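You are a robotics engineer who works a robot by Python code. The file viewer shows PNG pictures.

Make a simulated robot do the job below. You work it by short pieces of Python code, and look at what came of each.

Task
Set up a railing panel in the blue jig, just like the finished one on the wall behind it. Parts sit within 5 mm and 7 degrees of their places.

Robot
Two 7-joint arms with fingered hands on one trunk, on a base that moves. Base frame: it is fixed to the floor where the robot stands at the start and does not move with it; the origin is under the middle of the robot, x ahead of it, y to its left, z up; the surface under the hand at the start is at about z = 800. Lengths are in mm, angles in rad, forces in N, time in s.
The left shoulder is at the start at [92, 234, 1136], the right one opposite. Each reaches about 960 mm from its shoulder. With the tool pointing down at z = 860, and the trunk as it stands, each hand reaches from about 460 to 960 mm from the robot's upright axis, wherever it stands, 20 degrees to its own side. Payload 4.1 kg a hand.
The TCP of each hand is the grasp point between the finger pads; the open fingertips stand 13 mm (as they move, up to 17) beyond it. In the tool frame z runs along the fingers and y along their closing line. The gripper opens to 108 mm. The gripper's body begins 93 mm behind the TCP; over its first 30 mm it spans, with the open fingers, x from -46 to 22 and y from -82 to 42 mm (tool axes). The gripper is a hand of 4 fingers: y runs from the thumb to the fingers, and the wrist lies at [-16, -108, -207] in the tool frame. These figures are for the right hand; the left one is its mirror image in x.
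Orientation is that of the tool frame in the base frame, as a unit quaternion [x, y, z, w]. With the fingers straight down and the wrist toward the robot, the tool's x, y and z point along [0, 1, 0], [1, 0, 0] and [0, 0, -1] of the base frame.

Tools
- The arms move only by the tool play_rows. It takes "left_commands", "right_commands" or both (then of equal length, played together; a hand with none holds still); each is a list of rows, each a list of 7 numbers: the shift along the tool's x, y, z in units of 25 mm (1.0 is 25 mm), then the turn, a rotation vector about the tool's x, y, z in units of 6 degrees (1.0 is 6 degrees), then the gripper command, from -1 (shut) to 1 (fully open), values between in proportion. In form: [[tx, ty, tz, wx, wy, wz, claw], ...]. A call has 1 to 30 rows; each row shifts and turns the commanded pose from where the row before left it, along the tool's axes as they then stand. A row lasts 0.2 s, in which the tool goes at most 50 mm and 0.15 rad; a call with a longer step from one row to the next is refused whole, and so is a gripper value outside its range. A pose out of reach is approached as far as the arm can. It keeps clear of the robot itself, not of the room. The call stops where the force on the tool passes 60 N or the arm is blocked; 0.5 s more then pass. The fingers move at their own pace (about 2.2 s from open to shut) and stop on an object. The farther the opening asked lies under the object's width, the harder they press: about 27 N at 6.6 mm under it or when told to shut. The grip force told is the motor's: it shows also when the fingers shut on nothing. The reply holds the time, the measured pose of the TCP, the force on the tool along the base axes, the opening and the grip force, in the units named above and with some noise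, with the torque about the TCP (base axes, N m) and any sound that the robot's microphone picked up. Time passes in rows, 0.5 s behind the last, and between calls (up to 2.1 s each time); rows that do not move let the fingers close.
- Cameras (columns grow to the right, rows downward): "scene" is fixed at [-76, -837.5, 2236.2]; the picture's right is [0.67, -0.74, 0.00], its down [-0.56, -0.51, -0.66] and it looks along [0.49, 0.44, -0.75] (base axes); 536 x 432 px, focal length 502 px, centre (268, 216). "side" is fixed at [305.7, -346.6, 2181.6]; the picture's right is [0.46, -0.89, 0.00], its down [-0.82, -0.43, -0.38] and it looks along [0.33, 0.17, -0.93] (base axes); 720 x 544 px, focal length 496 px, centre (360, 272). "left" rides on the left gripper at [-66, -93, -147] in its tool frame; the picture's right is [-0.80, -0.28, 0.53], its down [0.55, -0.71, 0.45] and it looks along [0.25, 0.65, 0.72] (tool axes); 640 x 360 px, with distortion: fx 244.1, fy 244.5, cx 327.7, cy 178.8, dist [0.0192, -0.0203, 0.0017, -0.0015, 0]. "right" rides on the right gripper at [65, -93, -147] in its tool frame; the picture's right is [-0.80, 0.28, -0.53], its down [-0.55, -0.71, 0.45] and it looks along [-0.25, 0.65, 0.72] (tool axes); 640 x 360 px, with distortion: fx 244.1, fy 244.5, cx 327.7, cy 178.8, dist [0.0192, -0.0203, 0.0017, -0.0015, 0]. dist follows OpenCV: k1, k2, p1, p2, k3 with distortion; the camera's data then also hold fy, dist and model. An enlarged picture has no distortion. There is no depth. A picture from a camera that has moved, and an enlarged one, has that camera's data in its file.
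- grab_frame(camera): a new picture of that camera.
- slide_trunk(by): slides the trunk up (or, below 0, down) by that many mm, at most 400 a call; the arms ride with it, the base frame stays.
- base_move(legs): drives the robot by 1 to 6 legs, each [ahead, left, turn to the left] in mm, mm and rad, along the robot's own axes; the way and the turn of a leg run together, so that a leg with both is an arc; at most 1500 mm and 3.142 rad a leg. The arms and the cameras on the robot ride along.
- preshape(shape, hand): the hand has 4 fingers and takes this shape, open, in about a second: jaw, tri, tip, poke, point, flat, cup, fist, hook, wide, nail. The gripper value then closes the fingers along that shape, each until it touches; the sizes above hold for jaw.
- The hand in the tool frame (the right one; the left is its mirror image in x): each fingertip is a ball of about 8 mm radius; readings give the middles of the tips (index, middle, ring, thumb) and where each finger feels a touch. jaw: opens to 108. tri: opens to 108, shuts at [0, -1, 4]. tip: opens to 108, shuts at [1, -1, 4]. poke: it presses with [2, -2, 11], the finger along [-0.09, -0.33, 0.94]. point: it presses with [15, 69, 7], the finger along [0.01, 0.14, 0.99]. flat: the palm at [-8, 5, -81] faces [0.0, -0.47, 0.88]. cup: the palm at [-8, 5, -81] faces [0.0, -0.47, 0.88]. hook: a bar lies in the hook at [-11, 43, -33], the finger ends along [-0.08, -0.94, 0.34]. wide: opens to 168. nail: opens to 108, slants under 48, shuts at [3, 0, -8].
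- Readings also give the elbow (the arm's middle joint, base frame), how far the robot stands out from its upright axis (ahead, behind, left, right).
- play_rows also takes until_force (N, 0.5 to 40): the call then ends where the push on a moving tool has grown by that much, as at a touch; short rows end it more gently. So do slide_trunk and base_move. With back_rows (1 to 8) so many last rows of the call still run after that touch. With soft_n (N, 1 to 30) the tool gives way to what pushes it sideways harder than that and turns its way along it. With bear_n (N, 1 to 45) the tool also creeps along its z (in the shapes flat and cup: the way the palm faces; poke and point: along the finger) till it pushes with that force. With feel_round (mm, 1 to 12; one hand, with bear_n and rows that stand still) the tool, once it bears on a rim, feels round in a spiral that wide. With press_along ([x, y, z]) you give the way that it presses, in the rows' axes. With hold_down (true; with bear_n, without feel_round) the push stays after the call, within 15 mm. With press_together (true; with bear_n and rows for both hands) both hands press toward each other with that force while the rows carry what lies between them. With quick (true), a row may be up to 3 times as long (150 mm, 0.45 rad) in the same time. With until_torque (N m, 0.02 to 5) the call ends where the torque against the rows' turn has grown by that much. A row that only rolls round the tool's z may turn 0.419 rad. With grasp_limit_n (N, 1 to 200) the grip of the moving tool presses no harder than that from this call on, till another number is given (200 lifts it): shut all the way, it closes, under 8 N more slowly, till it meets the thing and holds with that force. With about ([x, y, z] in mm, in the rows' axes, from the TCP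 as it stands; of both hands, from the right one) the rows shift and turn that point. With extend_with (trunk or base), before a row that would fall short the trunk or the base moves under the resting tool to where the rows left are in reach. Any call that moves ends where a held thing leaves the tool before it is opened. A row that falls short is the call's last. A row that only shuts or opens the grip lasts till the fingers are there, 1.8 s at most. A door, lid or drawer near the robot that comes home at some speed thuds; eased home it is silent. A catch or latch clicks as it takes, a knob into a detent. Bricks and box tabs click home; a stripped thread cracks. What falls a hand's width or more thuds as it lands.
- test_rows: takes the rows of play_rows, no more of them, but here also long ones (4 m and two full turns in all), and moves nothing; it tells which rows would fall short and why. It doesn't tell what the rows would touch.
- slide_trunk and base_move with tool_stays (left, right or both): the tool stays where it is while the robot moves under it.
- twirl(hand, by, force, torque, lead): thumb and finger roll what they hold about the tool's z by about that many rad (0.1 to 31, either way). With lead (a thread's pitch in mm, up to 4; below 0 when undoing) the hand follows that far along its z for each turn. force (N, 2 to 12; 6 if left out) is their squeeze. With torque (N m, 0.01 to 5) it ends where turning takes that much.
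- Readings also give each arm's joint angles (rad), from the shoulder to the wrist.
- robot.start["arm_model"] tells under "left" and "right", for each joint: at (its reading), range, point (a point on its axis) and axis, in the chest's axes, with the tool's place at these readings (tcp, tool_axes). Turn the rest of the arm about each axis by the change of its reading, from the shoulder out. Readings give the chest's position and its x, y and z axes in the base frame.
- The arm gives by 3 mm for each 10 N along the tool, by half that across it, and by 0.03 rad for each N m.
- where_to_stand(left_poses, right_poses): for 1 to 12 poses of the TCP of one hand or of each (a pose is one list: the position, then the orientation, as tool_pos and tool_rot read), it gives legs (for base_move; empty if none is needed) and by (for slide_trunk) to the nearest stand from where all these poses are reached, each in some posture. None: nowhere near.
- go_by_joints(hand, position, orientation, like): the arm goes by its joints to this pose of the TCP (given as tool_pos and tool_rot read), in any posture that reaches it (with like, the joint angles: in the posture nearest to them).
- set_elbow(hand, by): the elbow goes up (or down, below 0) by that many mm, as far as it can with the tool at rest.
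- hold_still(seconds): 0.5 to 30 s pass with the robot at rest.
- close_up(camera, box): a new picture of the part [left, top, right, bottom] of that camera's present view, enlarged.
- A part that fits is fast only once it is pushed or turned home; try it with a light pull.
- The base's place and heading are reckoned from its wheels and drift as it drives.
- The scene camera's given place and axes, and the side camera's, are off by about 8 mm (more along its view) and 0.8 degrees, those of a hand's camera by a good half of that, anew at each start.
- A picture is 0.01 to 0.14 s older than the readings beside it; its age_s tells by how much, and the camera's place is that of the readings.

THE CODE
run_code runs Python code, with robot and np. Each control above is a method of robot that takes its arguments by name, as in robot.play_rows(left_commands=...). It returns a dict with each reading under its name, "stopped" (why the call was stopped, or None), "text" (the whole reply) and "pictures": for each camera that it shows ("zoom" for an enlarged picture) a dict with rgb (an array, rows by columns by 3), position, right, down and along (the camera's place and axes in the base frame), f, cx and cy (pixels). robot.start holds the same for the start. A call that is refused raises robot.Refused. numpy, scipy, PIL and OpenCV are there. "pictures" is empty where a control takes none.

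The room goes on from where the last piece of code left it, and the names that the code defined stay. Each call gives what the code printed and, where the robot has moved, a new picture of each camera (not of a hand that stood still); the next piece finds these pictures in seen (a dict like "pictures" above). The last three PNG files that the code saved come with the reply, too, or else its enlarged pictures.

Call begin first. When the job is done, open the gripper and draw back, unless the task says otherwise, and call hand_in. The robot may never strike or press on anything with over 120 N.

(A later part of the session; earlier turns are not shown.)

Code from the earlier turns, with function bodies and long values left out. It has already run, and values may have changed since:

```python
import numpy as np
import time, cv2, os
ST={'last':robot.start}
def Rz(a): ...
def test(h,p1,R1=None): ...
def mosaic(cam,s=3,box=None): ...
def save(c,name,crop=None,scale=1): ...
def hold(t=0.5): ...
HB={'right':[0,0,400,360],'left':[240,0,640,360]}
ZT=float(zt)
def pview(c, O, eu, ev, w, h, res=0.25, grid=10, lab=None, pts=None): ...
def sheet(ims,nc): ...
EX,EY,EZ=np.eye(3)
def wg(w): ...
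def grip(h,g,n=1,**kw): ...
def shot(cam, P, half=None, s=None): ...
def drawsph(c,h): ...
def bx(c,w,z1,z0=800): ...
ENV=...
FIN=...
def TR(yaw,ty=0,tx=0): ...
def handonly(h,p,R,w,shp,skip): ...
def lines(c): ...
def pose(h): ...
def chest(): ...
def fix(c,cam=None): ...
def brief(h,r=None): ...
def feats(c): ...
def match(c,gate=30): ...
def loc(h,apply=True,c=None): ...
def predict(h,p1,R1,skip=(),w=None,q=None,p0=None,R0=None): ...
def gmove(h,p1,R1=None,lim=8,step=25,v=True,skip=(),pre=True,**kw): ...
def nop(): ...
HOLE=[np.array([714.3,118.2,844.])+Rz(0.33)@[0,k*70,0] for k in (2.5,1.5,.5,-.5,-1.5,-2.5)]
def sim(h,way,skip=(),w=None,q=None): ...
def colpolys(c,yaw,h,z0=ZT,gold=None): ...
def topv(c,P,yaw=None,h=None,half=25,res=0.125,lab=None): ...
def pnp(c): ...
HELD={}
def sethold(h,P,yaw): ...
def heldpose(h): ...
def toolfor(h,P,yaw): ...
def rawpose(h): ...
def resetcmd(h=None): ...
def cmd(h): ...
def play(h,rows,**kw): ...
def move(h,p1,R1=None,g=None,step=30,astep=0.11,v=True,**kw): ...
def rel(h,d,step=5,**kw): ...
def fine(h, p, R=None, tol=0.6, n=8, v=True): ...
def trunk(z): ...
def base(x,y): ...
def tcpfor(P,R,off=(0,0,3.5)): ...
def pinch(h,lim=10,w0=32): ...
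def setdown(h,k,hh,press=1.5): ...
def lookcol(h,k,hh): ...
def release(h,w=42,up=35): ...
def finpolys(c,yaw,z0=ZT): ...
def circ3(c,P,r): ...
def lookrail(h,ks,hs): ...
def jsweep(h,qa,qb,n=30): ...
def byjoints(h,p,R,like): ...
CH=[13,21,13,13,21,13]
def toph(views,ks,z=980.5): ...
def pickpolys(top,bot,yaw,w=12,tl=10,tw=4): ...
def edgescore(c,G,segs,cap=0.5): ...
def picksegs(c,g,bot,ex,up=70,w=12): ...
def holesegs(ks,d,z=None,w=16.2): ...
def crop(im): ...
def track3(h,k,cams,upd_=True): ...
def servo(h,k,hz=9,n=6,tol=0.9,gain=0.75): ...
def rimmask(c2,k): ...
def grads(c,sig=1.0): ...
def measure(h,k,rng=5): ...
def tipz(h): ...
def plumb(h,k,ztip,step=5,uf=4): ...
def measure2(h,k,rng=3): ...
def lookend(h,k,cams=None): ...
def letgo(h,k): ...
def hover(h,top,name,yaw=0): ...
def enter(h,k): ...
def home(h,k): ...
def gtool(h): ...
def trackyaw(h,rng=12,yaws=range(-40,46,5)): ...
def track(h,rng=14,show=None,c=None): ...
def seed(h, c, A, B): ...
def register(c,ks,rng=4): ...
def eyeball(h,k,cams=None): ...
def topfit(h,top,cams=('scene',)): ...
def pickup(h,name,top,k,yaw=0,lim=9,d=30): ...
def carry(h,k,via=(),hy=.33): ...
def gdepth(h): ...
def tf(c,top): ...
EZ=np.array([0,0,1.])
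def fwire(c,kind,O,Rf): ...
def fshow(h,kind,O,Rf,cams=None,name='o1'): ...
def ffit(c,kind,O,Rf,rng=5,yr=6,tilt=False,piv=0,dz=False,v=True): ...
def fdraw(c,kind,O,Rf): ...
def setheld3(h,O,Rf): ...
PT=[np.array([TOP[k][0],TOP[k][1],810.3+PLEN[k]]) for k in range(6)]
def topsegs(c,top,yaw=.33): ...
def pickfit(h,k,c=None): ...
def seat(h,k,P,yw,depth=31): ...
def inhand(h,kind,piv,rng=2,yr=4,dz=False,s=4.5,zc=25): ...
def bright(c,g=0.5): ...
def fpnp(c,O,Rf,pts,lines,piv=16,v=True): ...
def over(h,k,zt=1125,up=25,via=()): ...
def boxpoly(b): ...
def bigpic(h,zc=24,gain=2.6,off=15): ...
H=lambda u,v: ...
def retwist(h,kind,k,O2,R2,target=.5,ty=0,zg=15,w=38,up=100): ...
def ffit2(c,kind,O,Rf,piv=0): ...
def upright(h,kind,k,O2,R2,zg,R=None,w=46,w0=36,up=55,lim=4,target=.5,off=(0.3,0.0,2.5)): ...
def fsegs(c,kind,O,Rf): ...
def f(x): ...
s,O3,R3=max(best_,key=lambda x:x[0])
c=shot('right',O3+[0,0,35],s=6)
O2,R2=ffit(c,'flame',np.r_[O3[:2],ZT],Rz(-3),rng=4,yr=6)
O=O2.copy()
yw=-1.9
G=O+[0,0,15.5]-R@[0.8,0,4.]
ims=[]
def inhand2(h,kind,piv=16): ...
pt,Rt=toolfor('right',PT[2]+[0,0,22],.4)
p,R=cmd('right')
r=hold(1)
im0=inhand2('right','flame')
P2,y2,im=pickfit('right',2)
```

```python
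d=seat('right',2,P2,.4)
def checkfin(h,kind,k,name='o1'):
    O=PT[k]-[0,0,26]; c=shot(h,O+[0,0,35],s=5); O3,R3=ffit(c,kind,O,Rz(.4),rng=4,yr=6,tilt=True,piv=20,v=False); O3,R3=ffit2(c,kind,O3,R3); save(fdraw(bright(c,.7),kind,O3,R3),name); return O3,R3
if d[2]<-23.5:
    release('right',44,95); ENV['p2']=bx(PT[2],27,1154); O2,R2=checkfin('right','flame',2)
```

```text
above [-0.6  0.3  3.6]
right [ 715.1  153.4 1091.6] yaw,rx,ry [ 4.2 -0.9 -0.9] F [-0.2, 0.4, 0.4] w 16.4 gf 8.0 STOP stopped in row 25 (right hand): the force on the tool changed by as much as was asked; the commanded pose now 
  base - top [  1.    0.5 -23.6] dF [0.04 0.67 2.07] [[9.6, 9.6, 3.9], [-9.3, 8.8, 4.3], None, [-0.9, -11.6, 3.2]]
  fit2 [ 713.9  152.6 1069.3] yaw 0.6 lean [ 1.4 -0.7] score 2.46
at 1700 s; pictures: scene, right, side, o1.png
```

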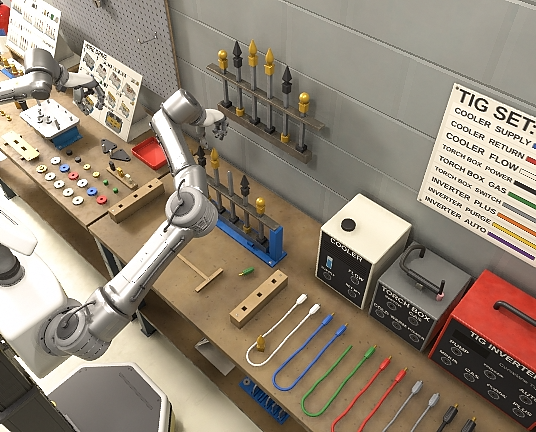

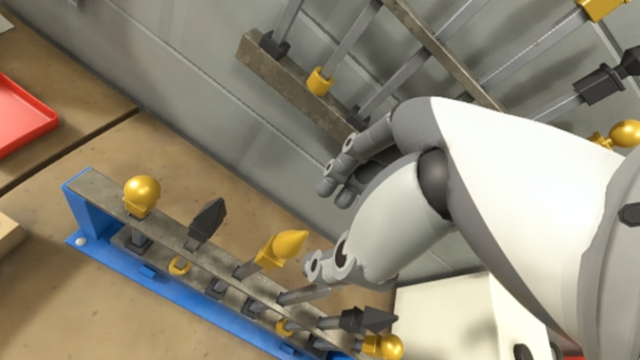

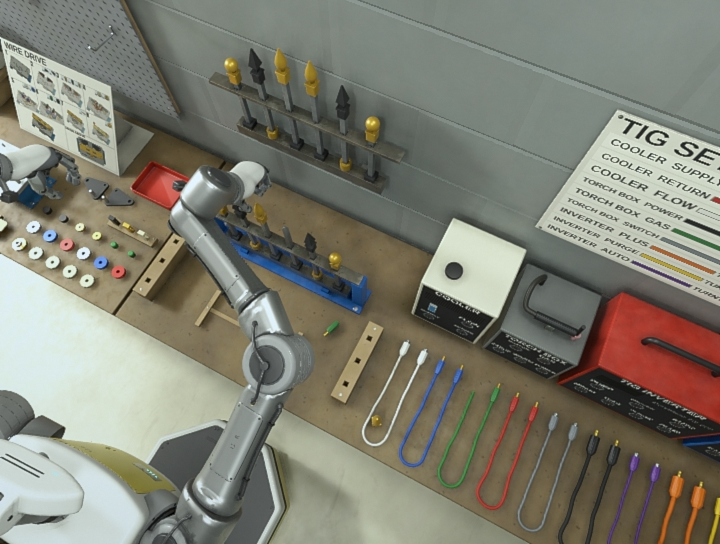

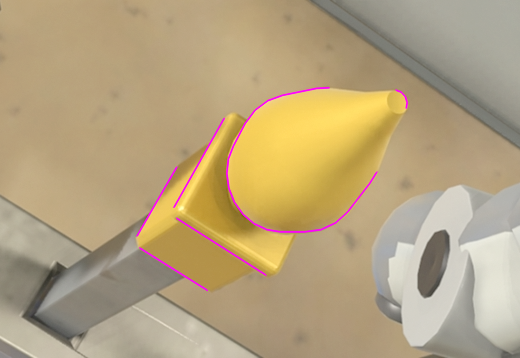

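```python
O=np.r_[FIN['flame2'][0],ZT]
c=shot('side',O+[0,0,0],s=6); im=pview(c,O+[0,0,3],-EY,EX,160,160,0.25,20,'side')
for yw,col in ((38,(255,0,255)),(-52,(0,255,0))):
    R=TR(yw)
    for t in ([9,29,4],[-10,29,4],[0,-29,3]):
        q=R@np.array(t,float); cv2.circle(im,(int(320-q[1]*4),int(320-q[0]*4)),32,col,1)
save(im,'o1')
for yw in (38,-52):
    R=TR(yw); print(yw,sim('right',[([620,120,1190],TR(0)),([520,-200,1100],TR(0)),(O+[0,0,250],R),(O+[0,0,125],R),(O+[0,0,21],R)],skip=('flame2','table','plugs1'),w=42))
```

```text
38 ([((21.5, 'hand', 'p2'), True), ((59.1, 'hand', 'p2'), True), ((194.1, 'hand', 'p5'), True), ((92.7, 'hand', 'rackR'), True), ((56.0, 'hand', 'rackR'), True)], array([ 1.213,  1.807, -1.822,  2.225,  1.363, -0.263,  0.064]))
-52 ([((21.5, 'hand', 'p2'), True), ((59.1, 'hand', 'p2'), True), ((193.0, 'hand', 'p5'), True), ((96.8, 'hand', 'rackR'), True), ((57.5, 'hand', 'rackR'), True)], array([ 0.212,  1.263, -0.568,  2.385,  0.498, -1.756,  1.856]))
at 1700 s; pictures: o1.png
```

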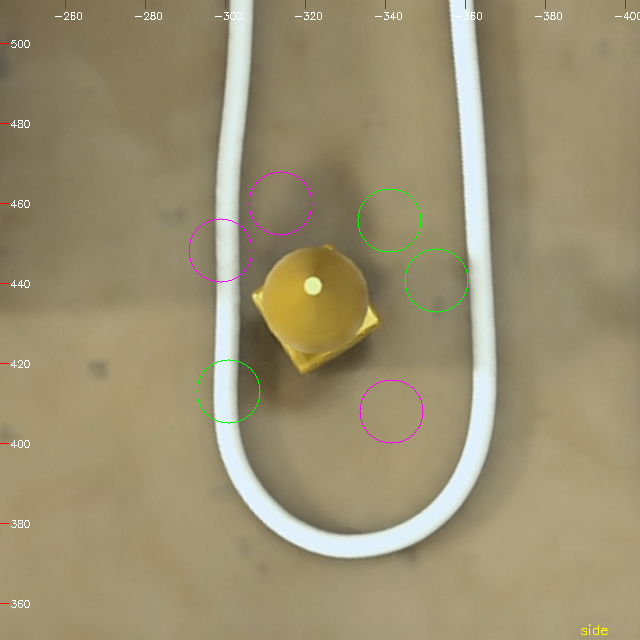

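```python
R=TR(37); grip('right',wg(41))
p,Rc=cmd('right'); gmove('right',[620,120,1195],TR(0),step=15,v=False); gmove('right',[520,-200,1100],TR(0),step=20,v=False); gmove('right',O+[0,0,250],R,step=20,v=False)
gmove('right',O+[0,0,122],R,step=12,skip=('flame2',)); hold(.5)
c=shot('right',O+[0,0,35],s=6); O2,R2=ffit(c,'flame',O,Rz(37),rng=5,yr=6); save(fdraw(c,'flame',O2,R2),'o1')
```

```text
right [ 430.2 -324.2  922.8] yaw,rx,ry [37.  -0.   0.3] F [-1.0, -0.2, 0.0] w 42.5 gf 0.1
   clear (91.1, 'hand', 'rackR') q [ 1.31  1.96 -1.59  2.3   1.72 -0.53 -0.1 ]
  fit [ 431.9 -324.2  800.6] yaw 33.3 lean [0. 0.] score 2.32
at 1719 s; pictures: scene, right, side, o1.png
```

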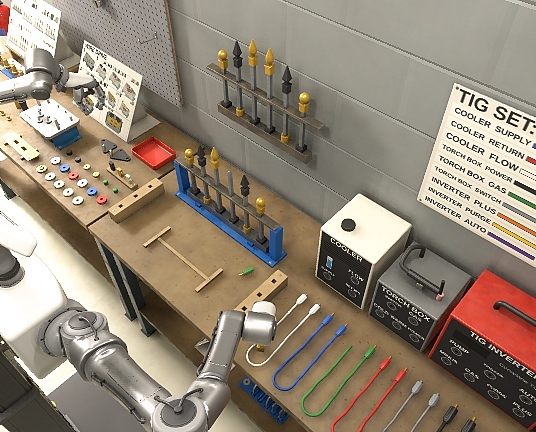

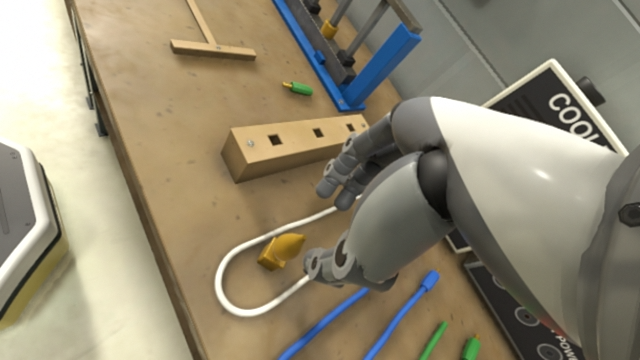

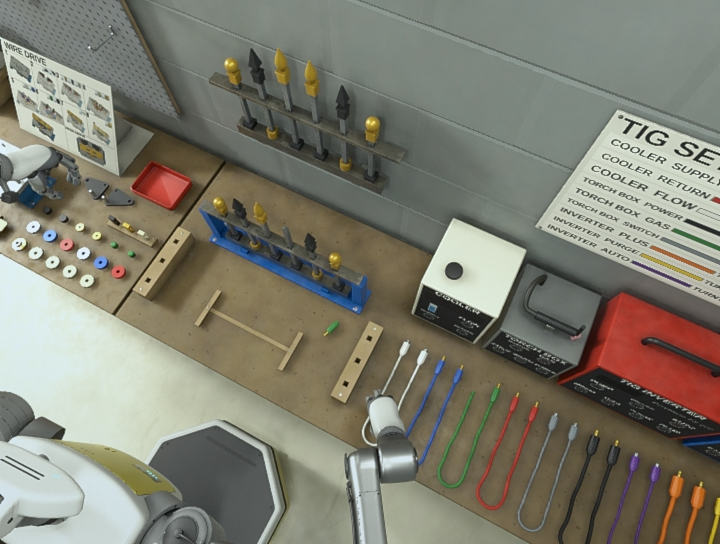

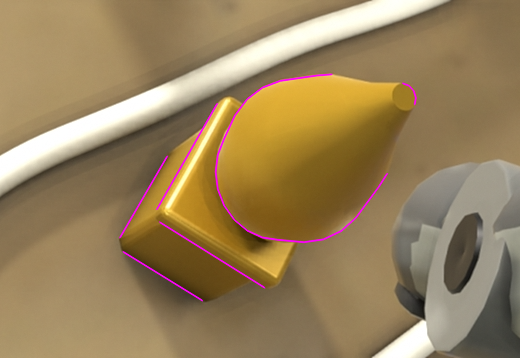

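```python
O=O2.copy(); yw=33.3; R=TR(yw); G=O+[0,0,17.5]-R@[0.8,0,4.]
move('right',G+[0,0,95],R,step=4,v=False); fine('right',G+[0,0,95],R,tol=1,n=3,v=False)
r=move('right',G,R,step=5,until_force=2.5,v=False); assert not r['stopped']; fine('right',G,R,tol=.7,n=6)
pinch('right',8,32); print(ST['last']['right_fingertips']); setheld3('right',O,Rz(yw-3)); del ENV['flame2']
rel('right',[0,0,12],step=3,v=False); ims=[]
for i in range(2):
    r=hold(2); print(r['right_touch'],r['right_mean force'],r['right_width']); ims.append(inhand2('right','flame'))
save(sheet(ims,2),'o1')
```

```text
right [ 431.6 -323.1  821.5] yaw,rx,ry [33.3 -0.4 -0.1] F [-0.2, -0.4, 0.0] w 42.5 gf 0.1
right [ 431.6 -323.2  821.4] yaw,rx,ry [33.3 -0.4 -0.1] F [-0.4, -0.3, 0.9] w 15.2 gf 8.2
  touch [[9.6, 9.2, 5.1], [-9.1, 10.9, 3.8], None, [-0.2, -10.2, 3.6]] F [-0.08, 0.01, 0.0]
[[9.4, 16.0, 5.2], [-8.9, 17.0, 3.4], [-27.1, -6.8, -68.2], [-0.1, -16.1, 3.6]]
[[8.6, 9.9, 4.9], [-9.5, 11.2, 4.0], None, [0.1, -10.1, 2.3]] [-0.01, -0.15, -0.74] 16.3
  fit2 [ 433.8 -322.9  814.1] yaw 38.0 lean [-2.3 -1.2] score 1.75
  in tool [ 0.9  2.5 20.7]
[[8.8, 10.2, 4.9], [-9.2, 11.4, 4.3], None, [-0.1, -10.3, 3.1]] [-0.11, -0.16, -0.63] 16.3
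  fit2 [ 433.8 -322.9  814.1] yaw 38.0 lean [-2.3 -1.2] score 1.78
  in tool [ 0.8  2.6 20.7]
at 1737 s; pictures: scene, right, side, o1.png
```

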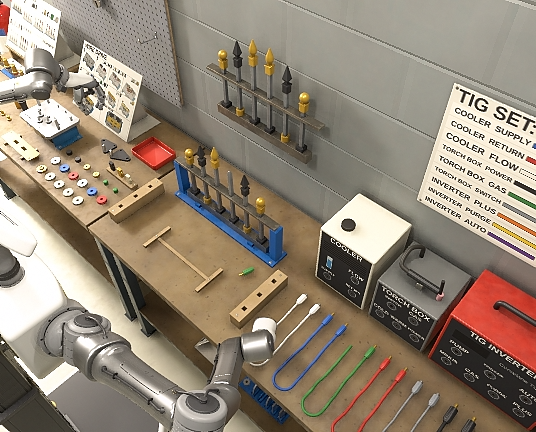

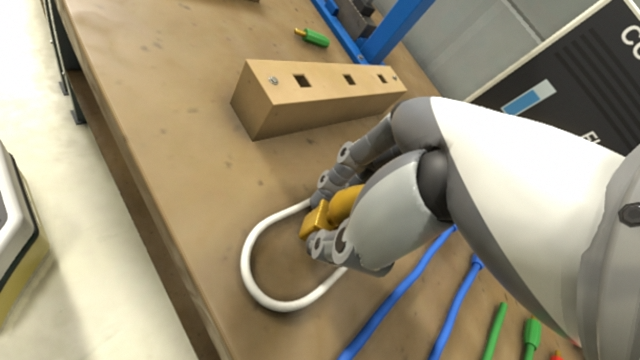

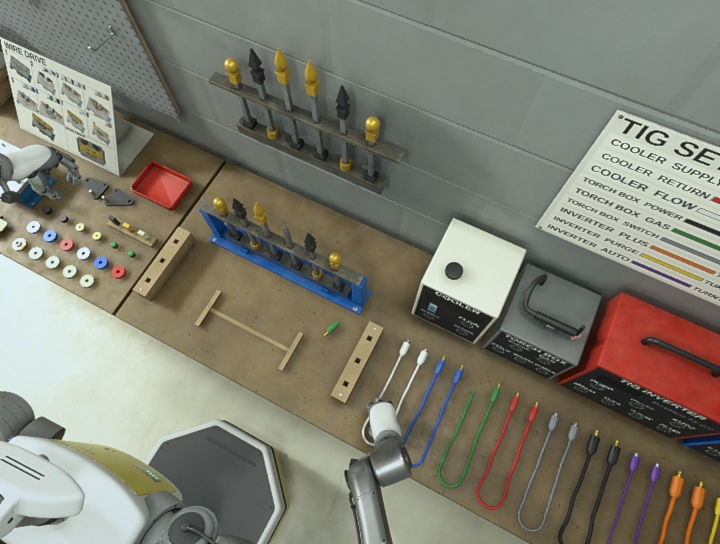

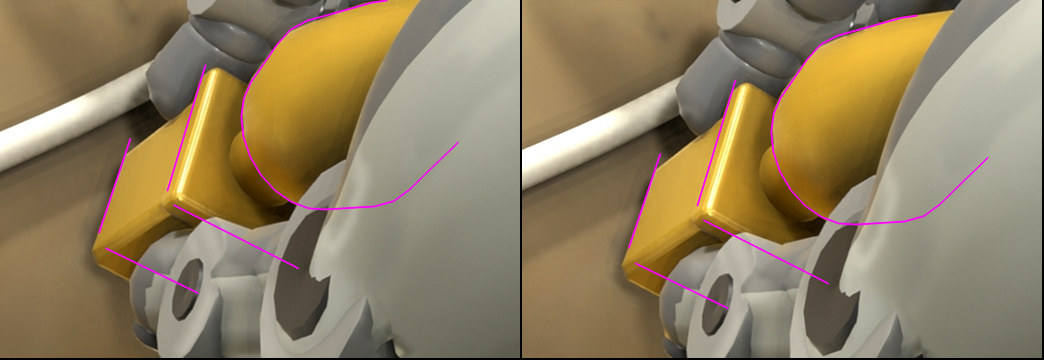

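```python
O,Rf=heldpose('right'); setheld3('right',O+Rz(33)@[-1.8,0,0],Rz(36.5))
pt,Rt=toolfor('right',PT[3]+[0,0,22],.4); p,R=cmd('right')
print(sim('right',[([p[0],p[1],930],R),([520,-200,1100],Rt),([630,pt[1],1160],Rt),([pt[0],pt[1],1160],Rt),(pt,Rt),(pt-[0,0,50],Rt)],skip=('table','p3','plugs1'),w=44))
rel('right',[0,0,95],step=8,v=False); gmove('right',[520,-200,1100],Rt,step=15,v=False); gmove('right',[630,pt[1],1160],Rt,step=15,v=False)
gmove('right',[pt[0],pt[1],1160],Rt,step=10,v=False); gmove('right',pt,Rt,step=6); r=hold(1); print(r['right_touch'],r['right_mean force'])
im0=inhand2('right','flame'); P3,y3,im=pickfit('right',3); save(sheet([im0,im],2),'o1')
```

```text
([((61.7, 'hand', 'rackR'), True), ((100.5, 'hand', 'rackR'), True), ((53.9, 'hand', 'p2'), True), ((41.6, 'hand', 'p2'), True), ((41.1, 'hand', 'p4'), True), ((18.9, 'hand', 'p4'), True)], array([ 1.756,  0.675, -1.404,  1.513,  1.225, -1.348,  1.319]))
right [ 713.7   83.3 1136.4] yaw,rx,ry [-2.9 -0.2 -0.1] F [-0.7, 0.8, -1.8] w 15.8 gf 7.8
   clear (29.9, 'hand', 'p3') q [ 1.82  0.68 -1.36  1.48  1.29 -1.4   1.27]
[[9.1, 9.7, 3.1], [-8.9, 10.5, 3.9], None, [0.4, -11.7, 3.5]] [-0.1, -0.16, -0.62]
  fit2 [ 713.5   82.6 1115.8] yaw -0.6 lean [ 2.1 -0.2] score 1.60
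  in tool [-0.8 -0.1 20.8]
  picket 3 [ 714.3   83.5 1095.3] off [ 0.  -0.5] yaw 0.6 score 2.77
at 1757 s; pictures: scene, right, side, o1.png
```

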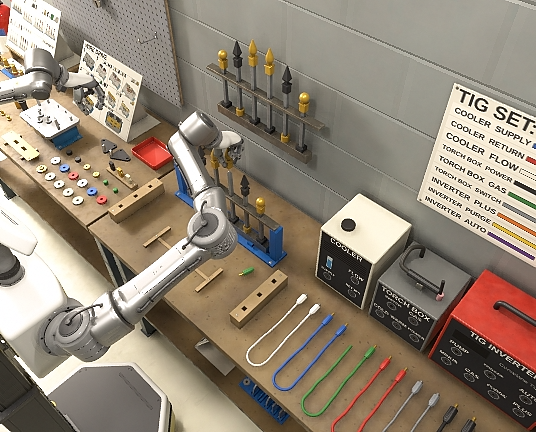

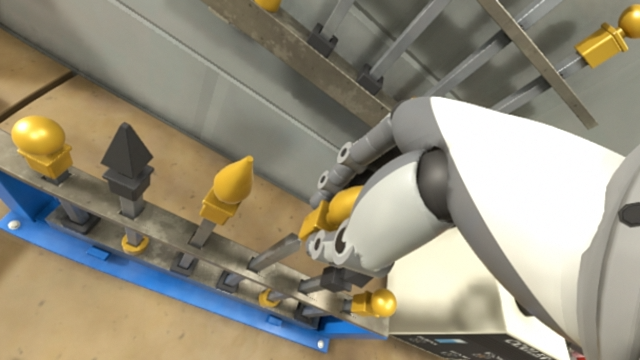

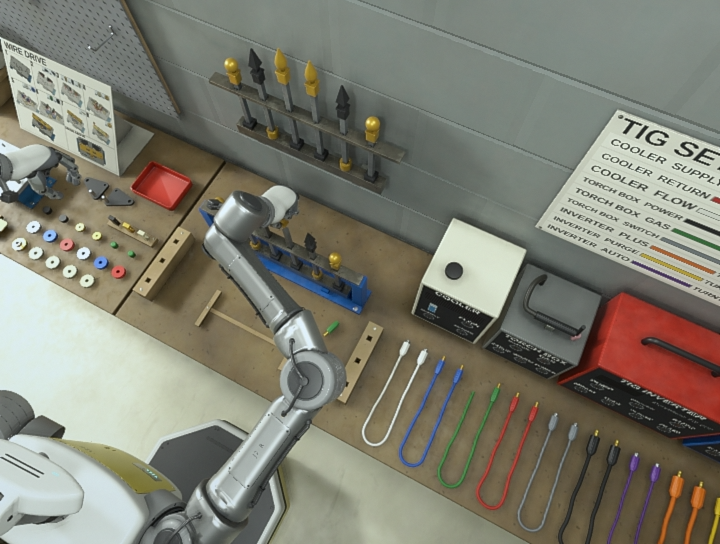

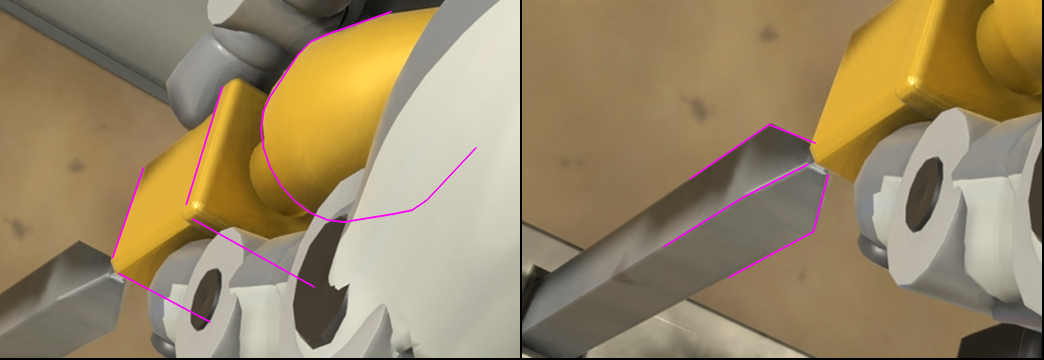

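```python
d=seat('right',3,P3,.5)
if d[2]<-23:
    release('right',44,95); ENV['p3']=bx(PT[3],27,1154); O2,R2=checkfin('right','flame',3)
```

```text
above [-0.2  0.7  4.2]
right [ 714.3   83.6 1093.6] yaw,rx,ry [-1.8 -0.3 -2. ] F [0.5, 2.4, 0.6] w 15.9 gf 7.7 STOP stopped in row 23 (right hand): the force on the tool changed by as much as was asked; the commanded pose now 
  base - top [  0.6  -0.7 -22.5] dF [0.12 0.6  1.49] [[8.7, 9.8, 3.4], [-9.9, 10.8, 4.5], None, [0.0, -10.3, 3.1]]
at 1766 s; pictures: scene, right, side
```

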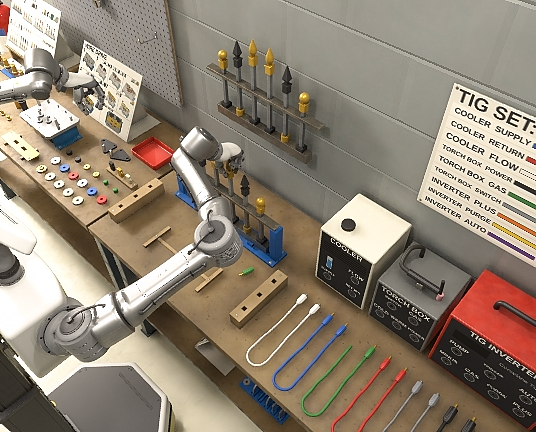

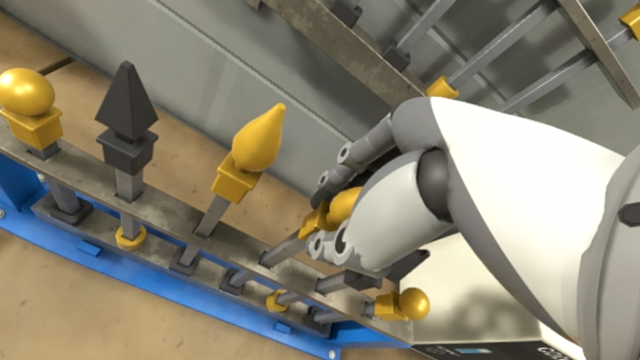

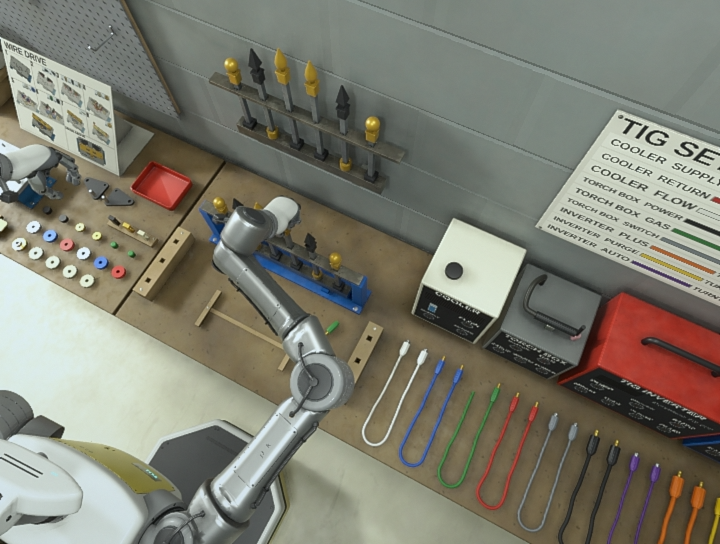

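```python
release('right',44,95); ENV['p3']=bx(PT[3],27,1154); O2,R2=checkfin('right','flame',3)
```

```text
fit2 [ 715.    82.5 1069.3] yaw -0.4 lean [-0.1 -1.8] score 2.32
at 1773 s; pictures: scene, right, side, o1.png
```

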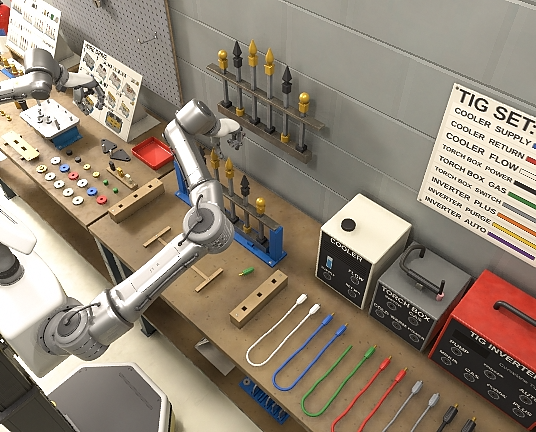

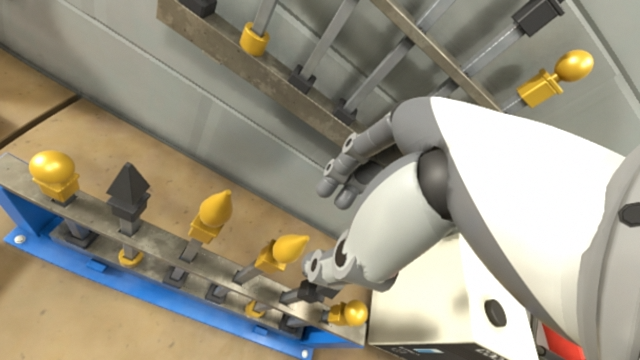

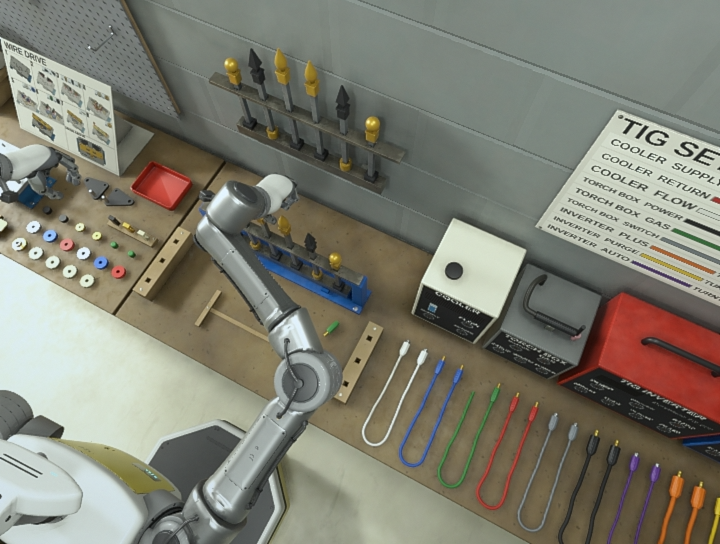

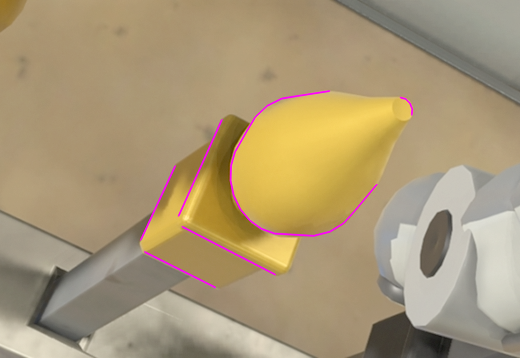

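```python
p,Rc=cmd('right'); gmove('right',[600,60,1195],TR(0),step=15,v=False)
for tx in (25,-25): print(tx,(TR(10,0,tx)@np.array([0,0,1.])).round(2))
R=TR(10,0,-25) if (TR(10,0,-25)@np.array([0,0,1.]))[0]>0 else TR(10,0,25)
print(sim('right',[([540,-60,1100],R),([530,-80,1010],R)]))
gmove('right',[540,-60,1100],R,step=15,v=False); gmove('right',[530,-80,1010],R,step=15); hold(1)
print(HB)
```

```text
25 [-0.42 -0.07 -0.91]
-25 [ 0.42  0.07 -0.91]
([((75.5, 'hand', 'p3'), True), ((67.1, 'elbow', 'table'), True)], array([ 0.554,  0.613, -0.37 ,  2.493,  0.296, -1.701,  0.736]))
right [ 531.   -80.3 1010.4] yaw,rx,ry [ 10.3  -0.1 -25. ] F [-0.1, 0.3, 0.2] w 42.9 gf 0.0
   clear (131.5, 'hand', 'p5') q [ 1.73  1.4  -2.02  2.51  0.13 -1.04  1.94]
{'right': [0, 0, 400, 360], 'left': [240, 0, 640, 360]}
at 1784 s; pictures: scene, right, side
```

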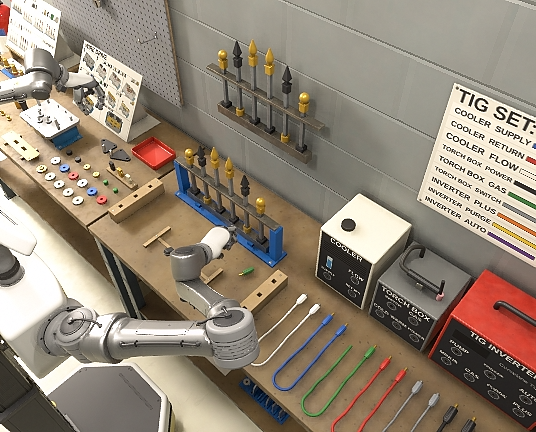

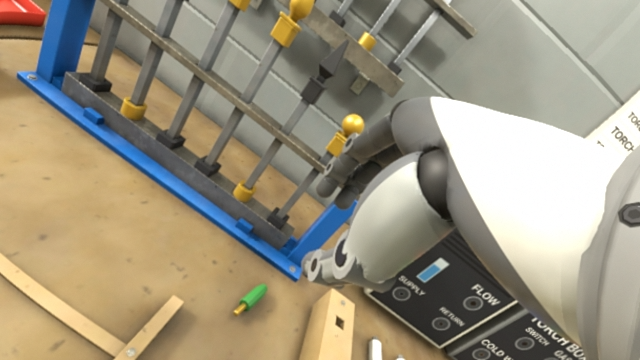

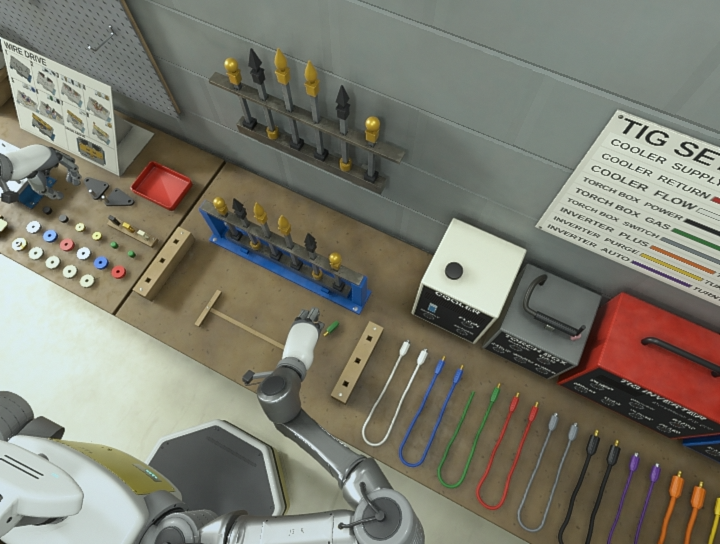

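```python
cL=fix(mosaic('right',3,[0,0,400,360]))
gmove('right',[520,-50,1150],R,step=15); hold(1)
cH=fix(mosaic('right',3,[0,0,400,360]))
eu=-(Rz(.33)@EY); Oc=np.array([714.3,118.2,985])
a=pview(cL,Oc,eu,EZ,540,380,0.35,50,'low'); b=pview(cH,Oc,eu,EZ,540,380,0.35,50,'high')
save(a,'o1'); save(b,'o2')
```

```text
right [ 517.5  -51.  1149.2] yaw,rx,ry [ 10.   -0.  -24.9] F [0.0, 0.3, 1.0] w 42.9 gf 0.1
   clear (152.8, 'hand', 'p5') q [ 2.5   1.35 -2.39  2.52  0.57 -0.87  1.96]
at 1788 s; pictures: scene, right, side, o1.png, o2.png
```

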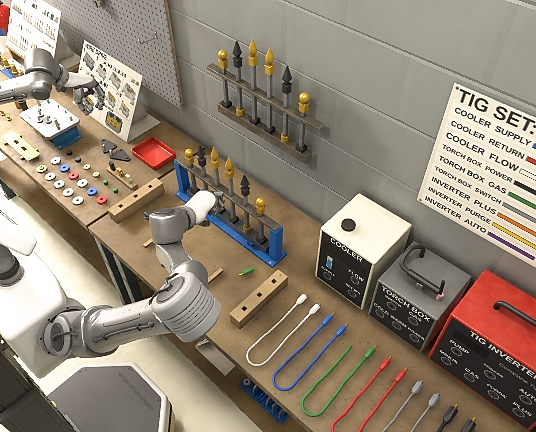

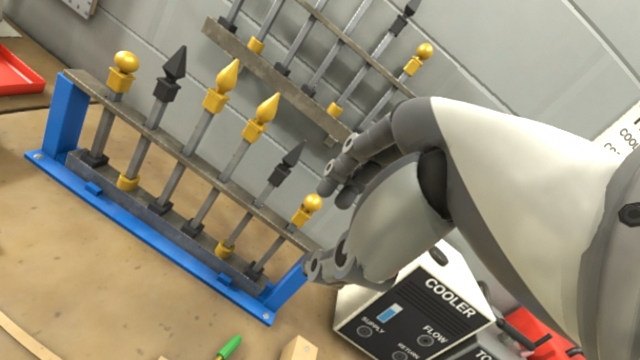

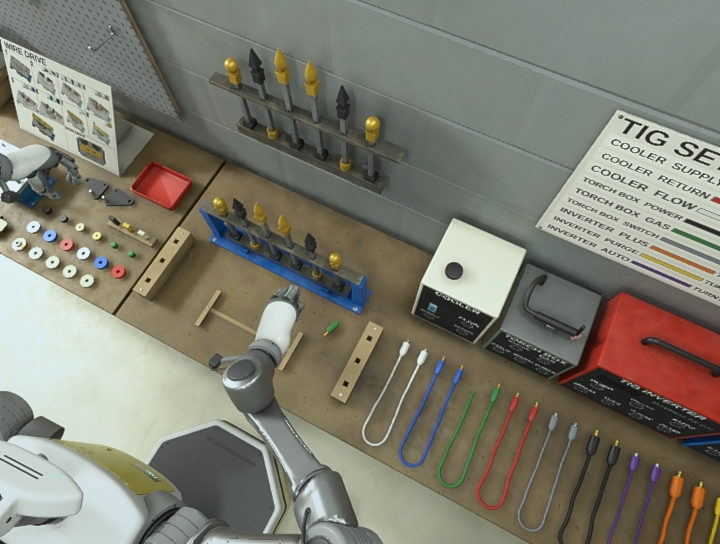

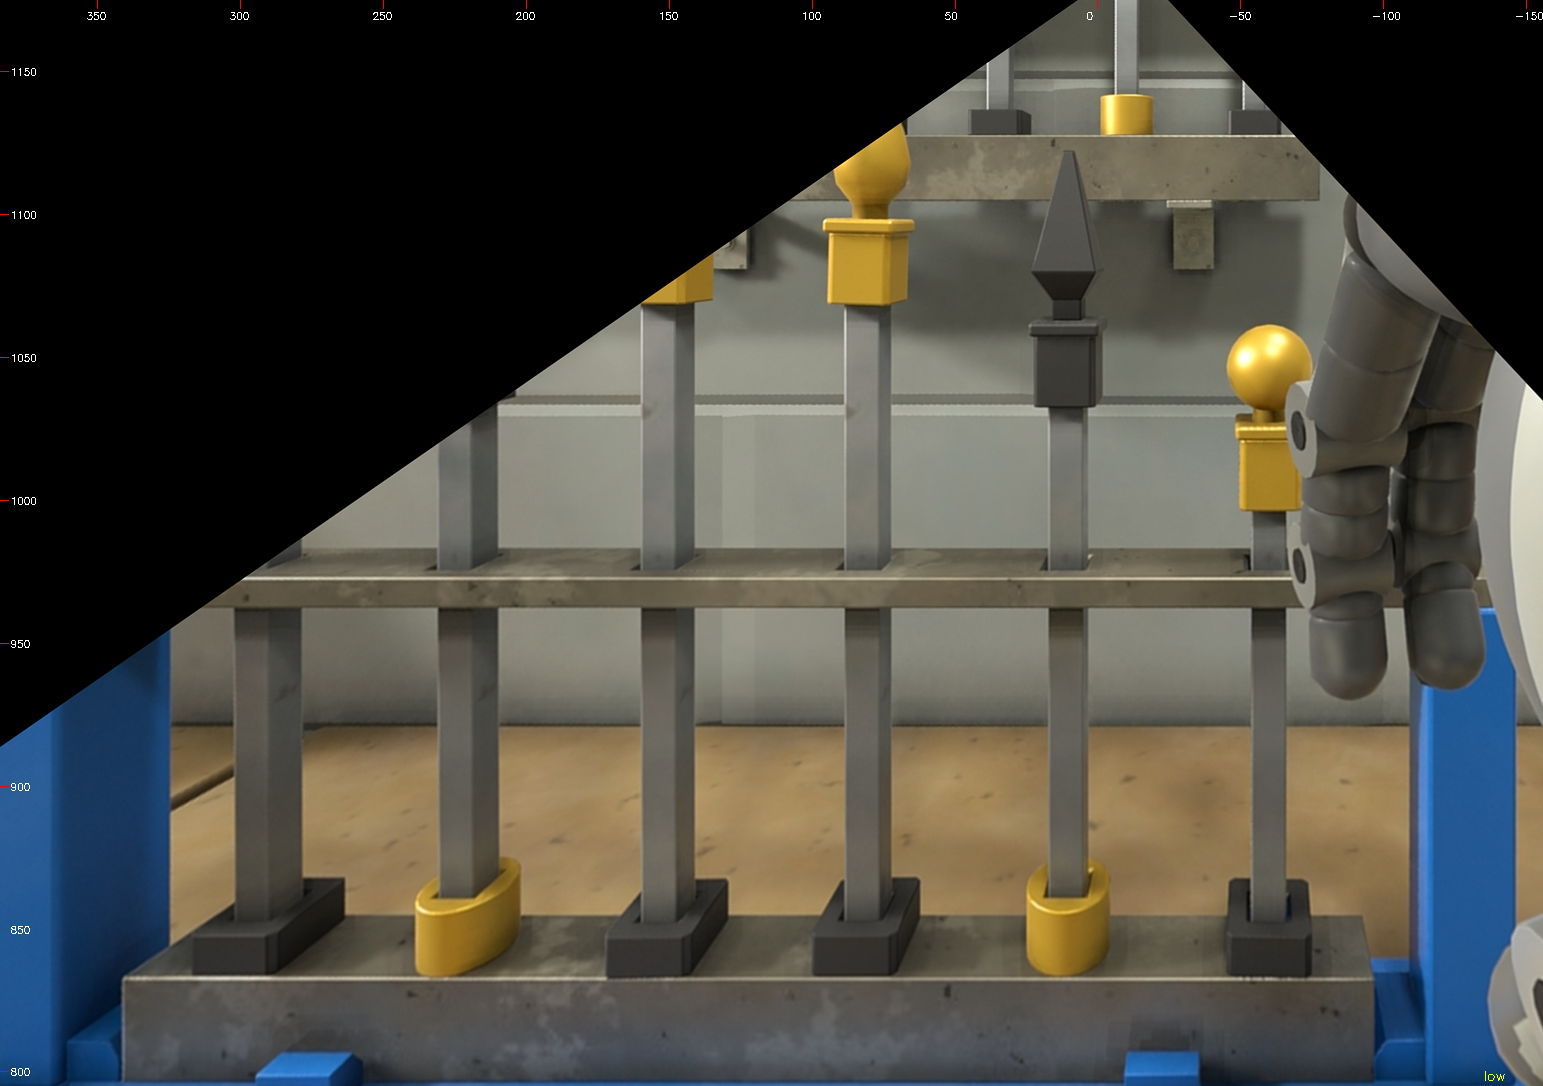

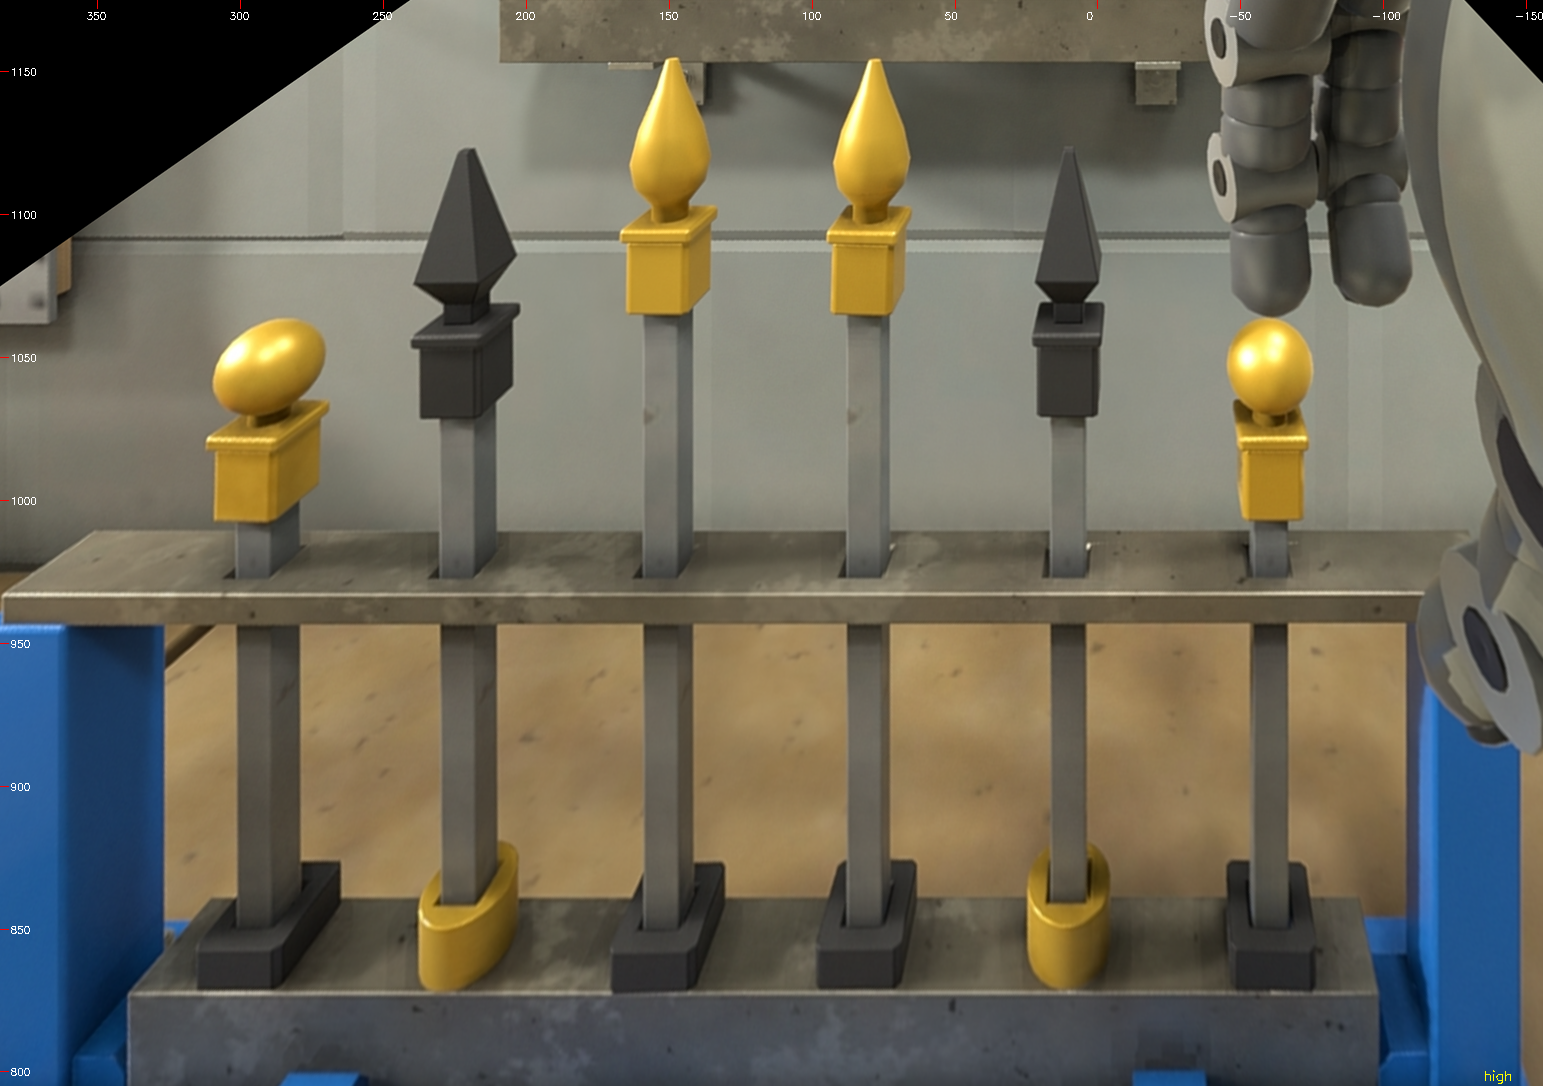

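```python
print(test('right',[600,-50,1400],R)['text'][:200]); print(sim('right',[([600,-50,1400],R)]))
gmove('right',[600,-50,1400],R,step=20); hold(1)
cM=fix(mosaic('right',3,[0,0,400,360]))
ims=[pview(cH,Oc,eu,EZ,540,380,0.6,50,'jig'),pview(cM,[XM if 'XM' in globals() else 908,120,985+301.2],eu,EZ,540,380,0.6,50,'model')]
save(sheet(ims,2),'o1')
```

```text
every row is in reach
right fingertips at the last pose, as now bent (base frame): [[629.0, -38.0, 1409.0], [631.0, -57.0, 1410.0], [574.0, -84.0, 1452.0], [576.0, -59.0, 1386.0]]
([((157.5, 'hand', 'p4'), True)], array([ 2.826,  1.115, -2.327,  1.852,  1.684, -0.67 ,  1.076]))
right [ 601.1  -50.5 1401.2] yaw,rx,ry [  9.9   0.2 -25.1] F [0.0, 0.4, -0.1] w 42.9 gf 0.1
   clear (191.3, 'hand', 'p4') q [ 2.63  1.22 -2.    1.87  1.55 -0.88  1.1 ]
at 1793 s; pictures: scene, right, side, o1.png
```

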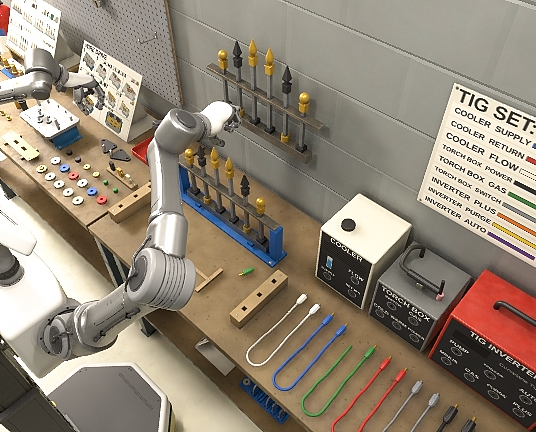

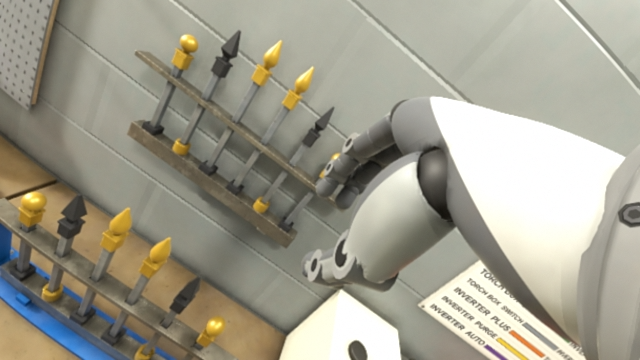

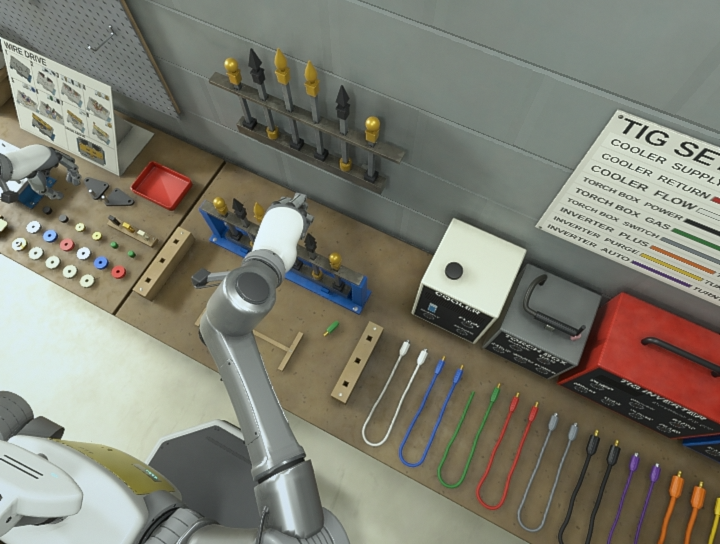

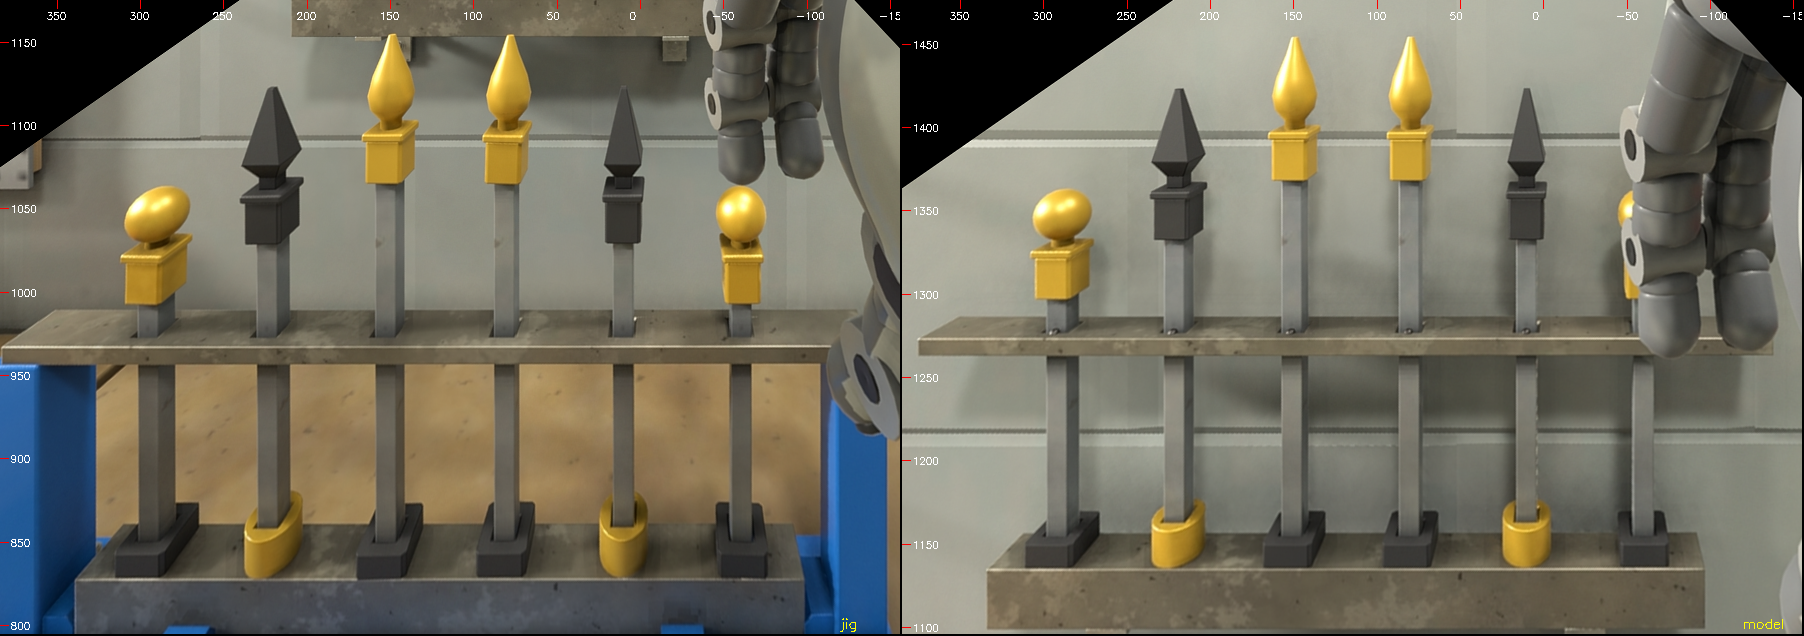

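```python
gmove('right',[520,-50,1300],R,step=20,v=False); gmove('right',[540,20,1170],TR(10),step=15); hold(1)
ims=[]
for k in range(6):
    Pc=HOLE[k]+[0,0,CH[k]]; c=shot('right',Pc,s=6); ims.append(topv(bright(c,.7),Pc,.33,CH[k],20,0.13,'col %d'%k))
save(sheet(ims,6),'o1'); ims=[]
gmove('right',[600,0,1260],TR(10),step=15); hold(1)
for k,kind in enumerate(['ball','spear','flame','flame','spear','ball']):
    O=PT[k]-[0,0,26]; c=shot('right',O+[0,0,35],s=6); O3,R3=ffit(c,kind,O,Rz(.4),rng=4,yr=6,tilt=True,piv=20,v=False); O3,R3=ffit2(c,kind,O3,R3); print('     off',(O3-O).round(1)); ims.append(fdraw(bright(c,.7),kind,O3,R3))
save(sheet(ims,3),'o2')
```

```text
right [ 542.    19.8 1171.4] yaw,rx,ry [ 9.7 -0.1  0.2] F [1.2, 0.0, 0.8] w 42.9 gf 0.2
   clear (125.2, 'hand', 'p3') q [ 2.42  1.08 -1.98  2.15  1.6  -0.94  1.36]
right [ 599.2    1.1 1258.3] yaw,rx,ry [ 9.7 -0.1  0.3] F [-0.5, -0.2, -0.2] w 42.9 gf 0.1
   clear (128.4, 'hand', 'p3') q [ 2.42  1.04 -1.9   1.8   1.85 -1.05  1.01]
  fit2 [712.4 294.4 999.2] yaw 1.3 lean [-0.4 -1.2] score 2.60
     off [-0.7  0.4 -0.1]
  fit2 [ 712.4  224.7 1034.3] yaw 0.3 lean [-0.6 -0.3] score 2.71
     off [-1.1  0.7 -0. ]
  fit2 [ 713.2  154.1 1069.2] yaw 0.9 lean [1.2 0.1] score 2.37
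     off [-0.7  0.1 -0.1]
  fit2 [ 713.2   84.5 1069.3] yaw -0.7 lean [ 0.  -1.6] score 2.63
     off [-1.1  0.5  0. ]
  fit2 [ 714.4   14.2 1034.3] yaw 0.0 lean [-0.5 -0. ] score 3.02
     off [-0.3  0.2  0. ]
  fit2 [714.3 -55.9 999.2] yaw -0.5 lean [-0.1 -0.3] score 2.66
     off [-0.9  0.1 -0.1]
at 1801 s; pictures: scene, right, side, o1.png, o2.png
```

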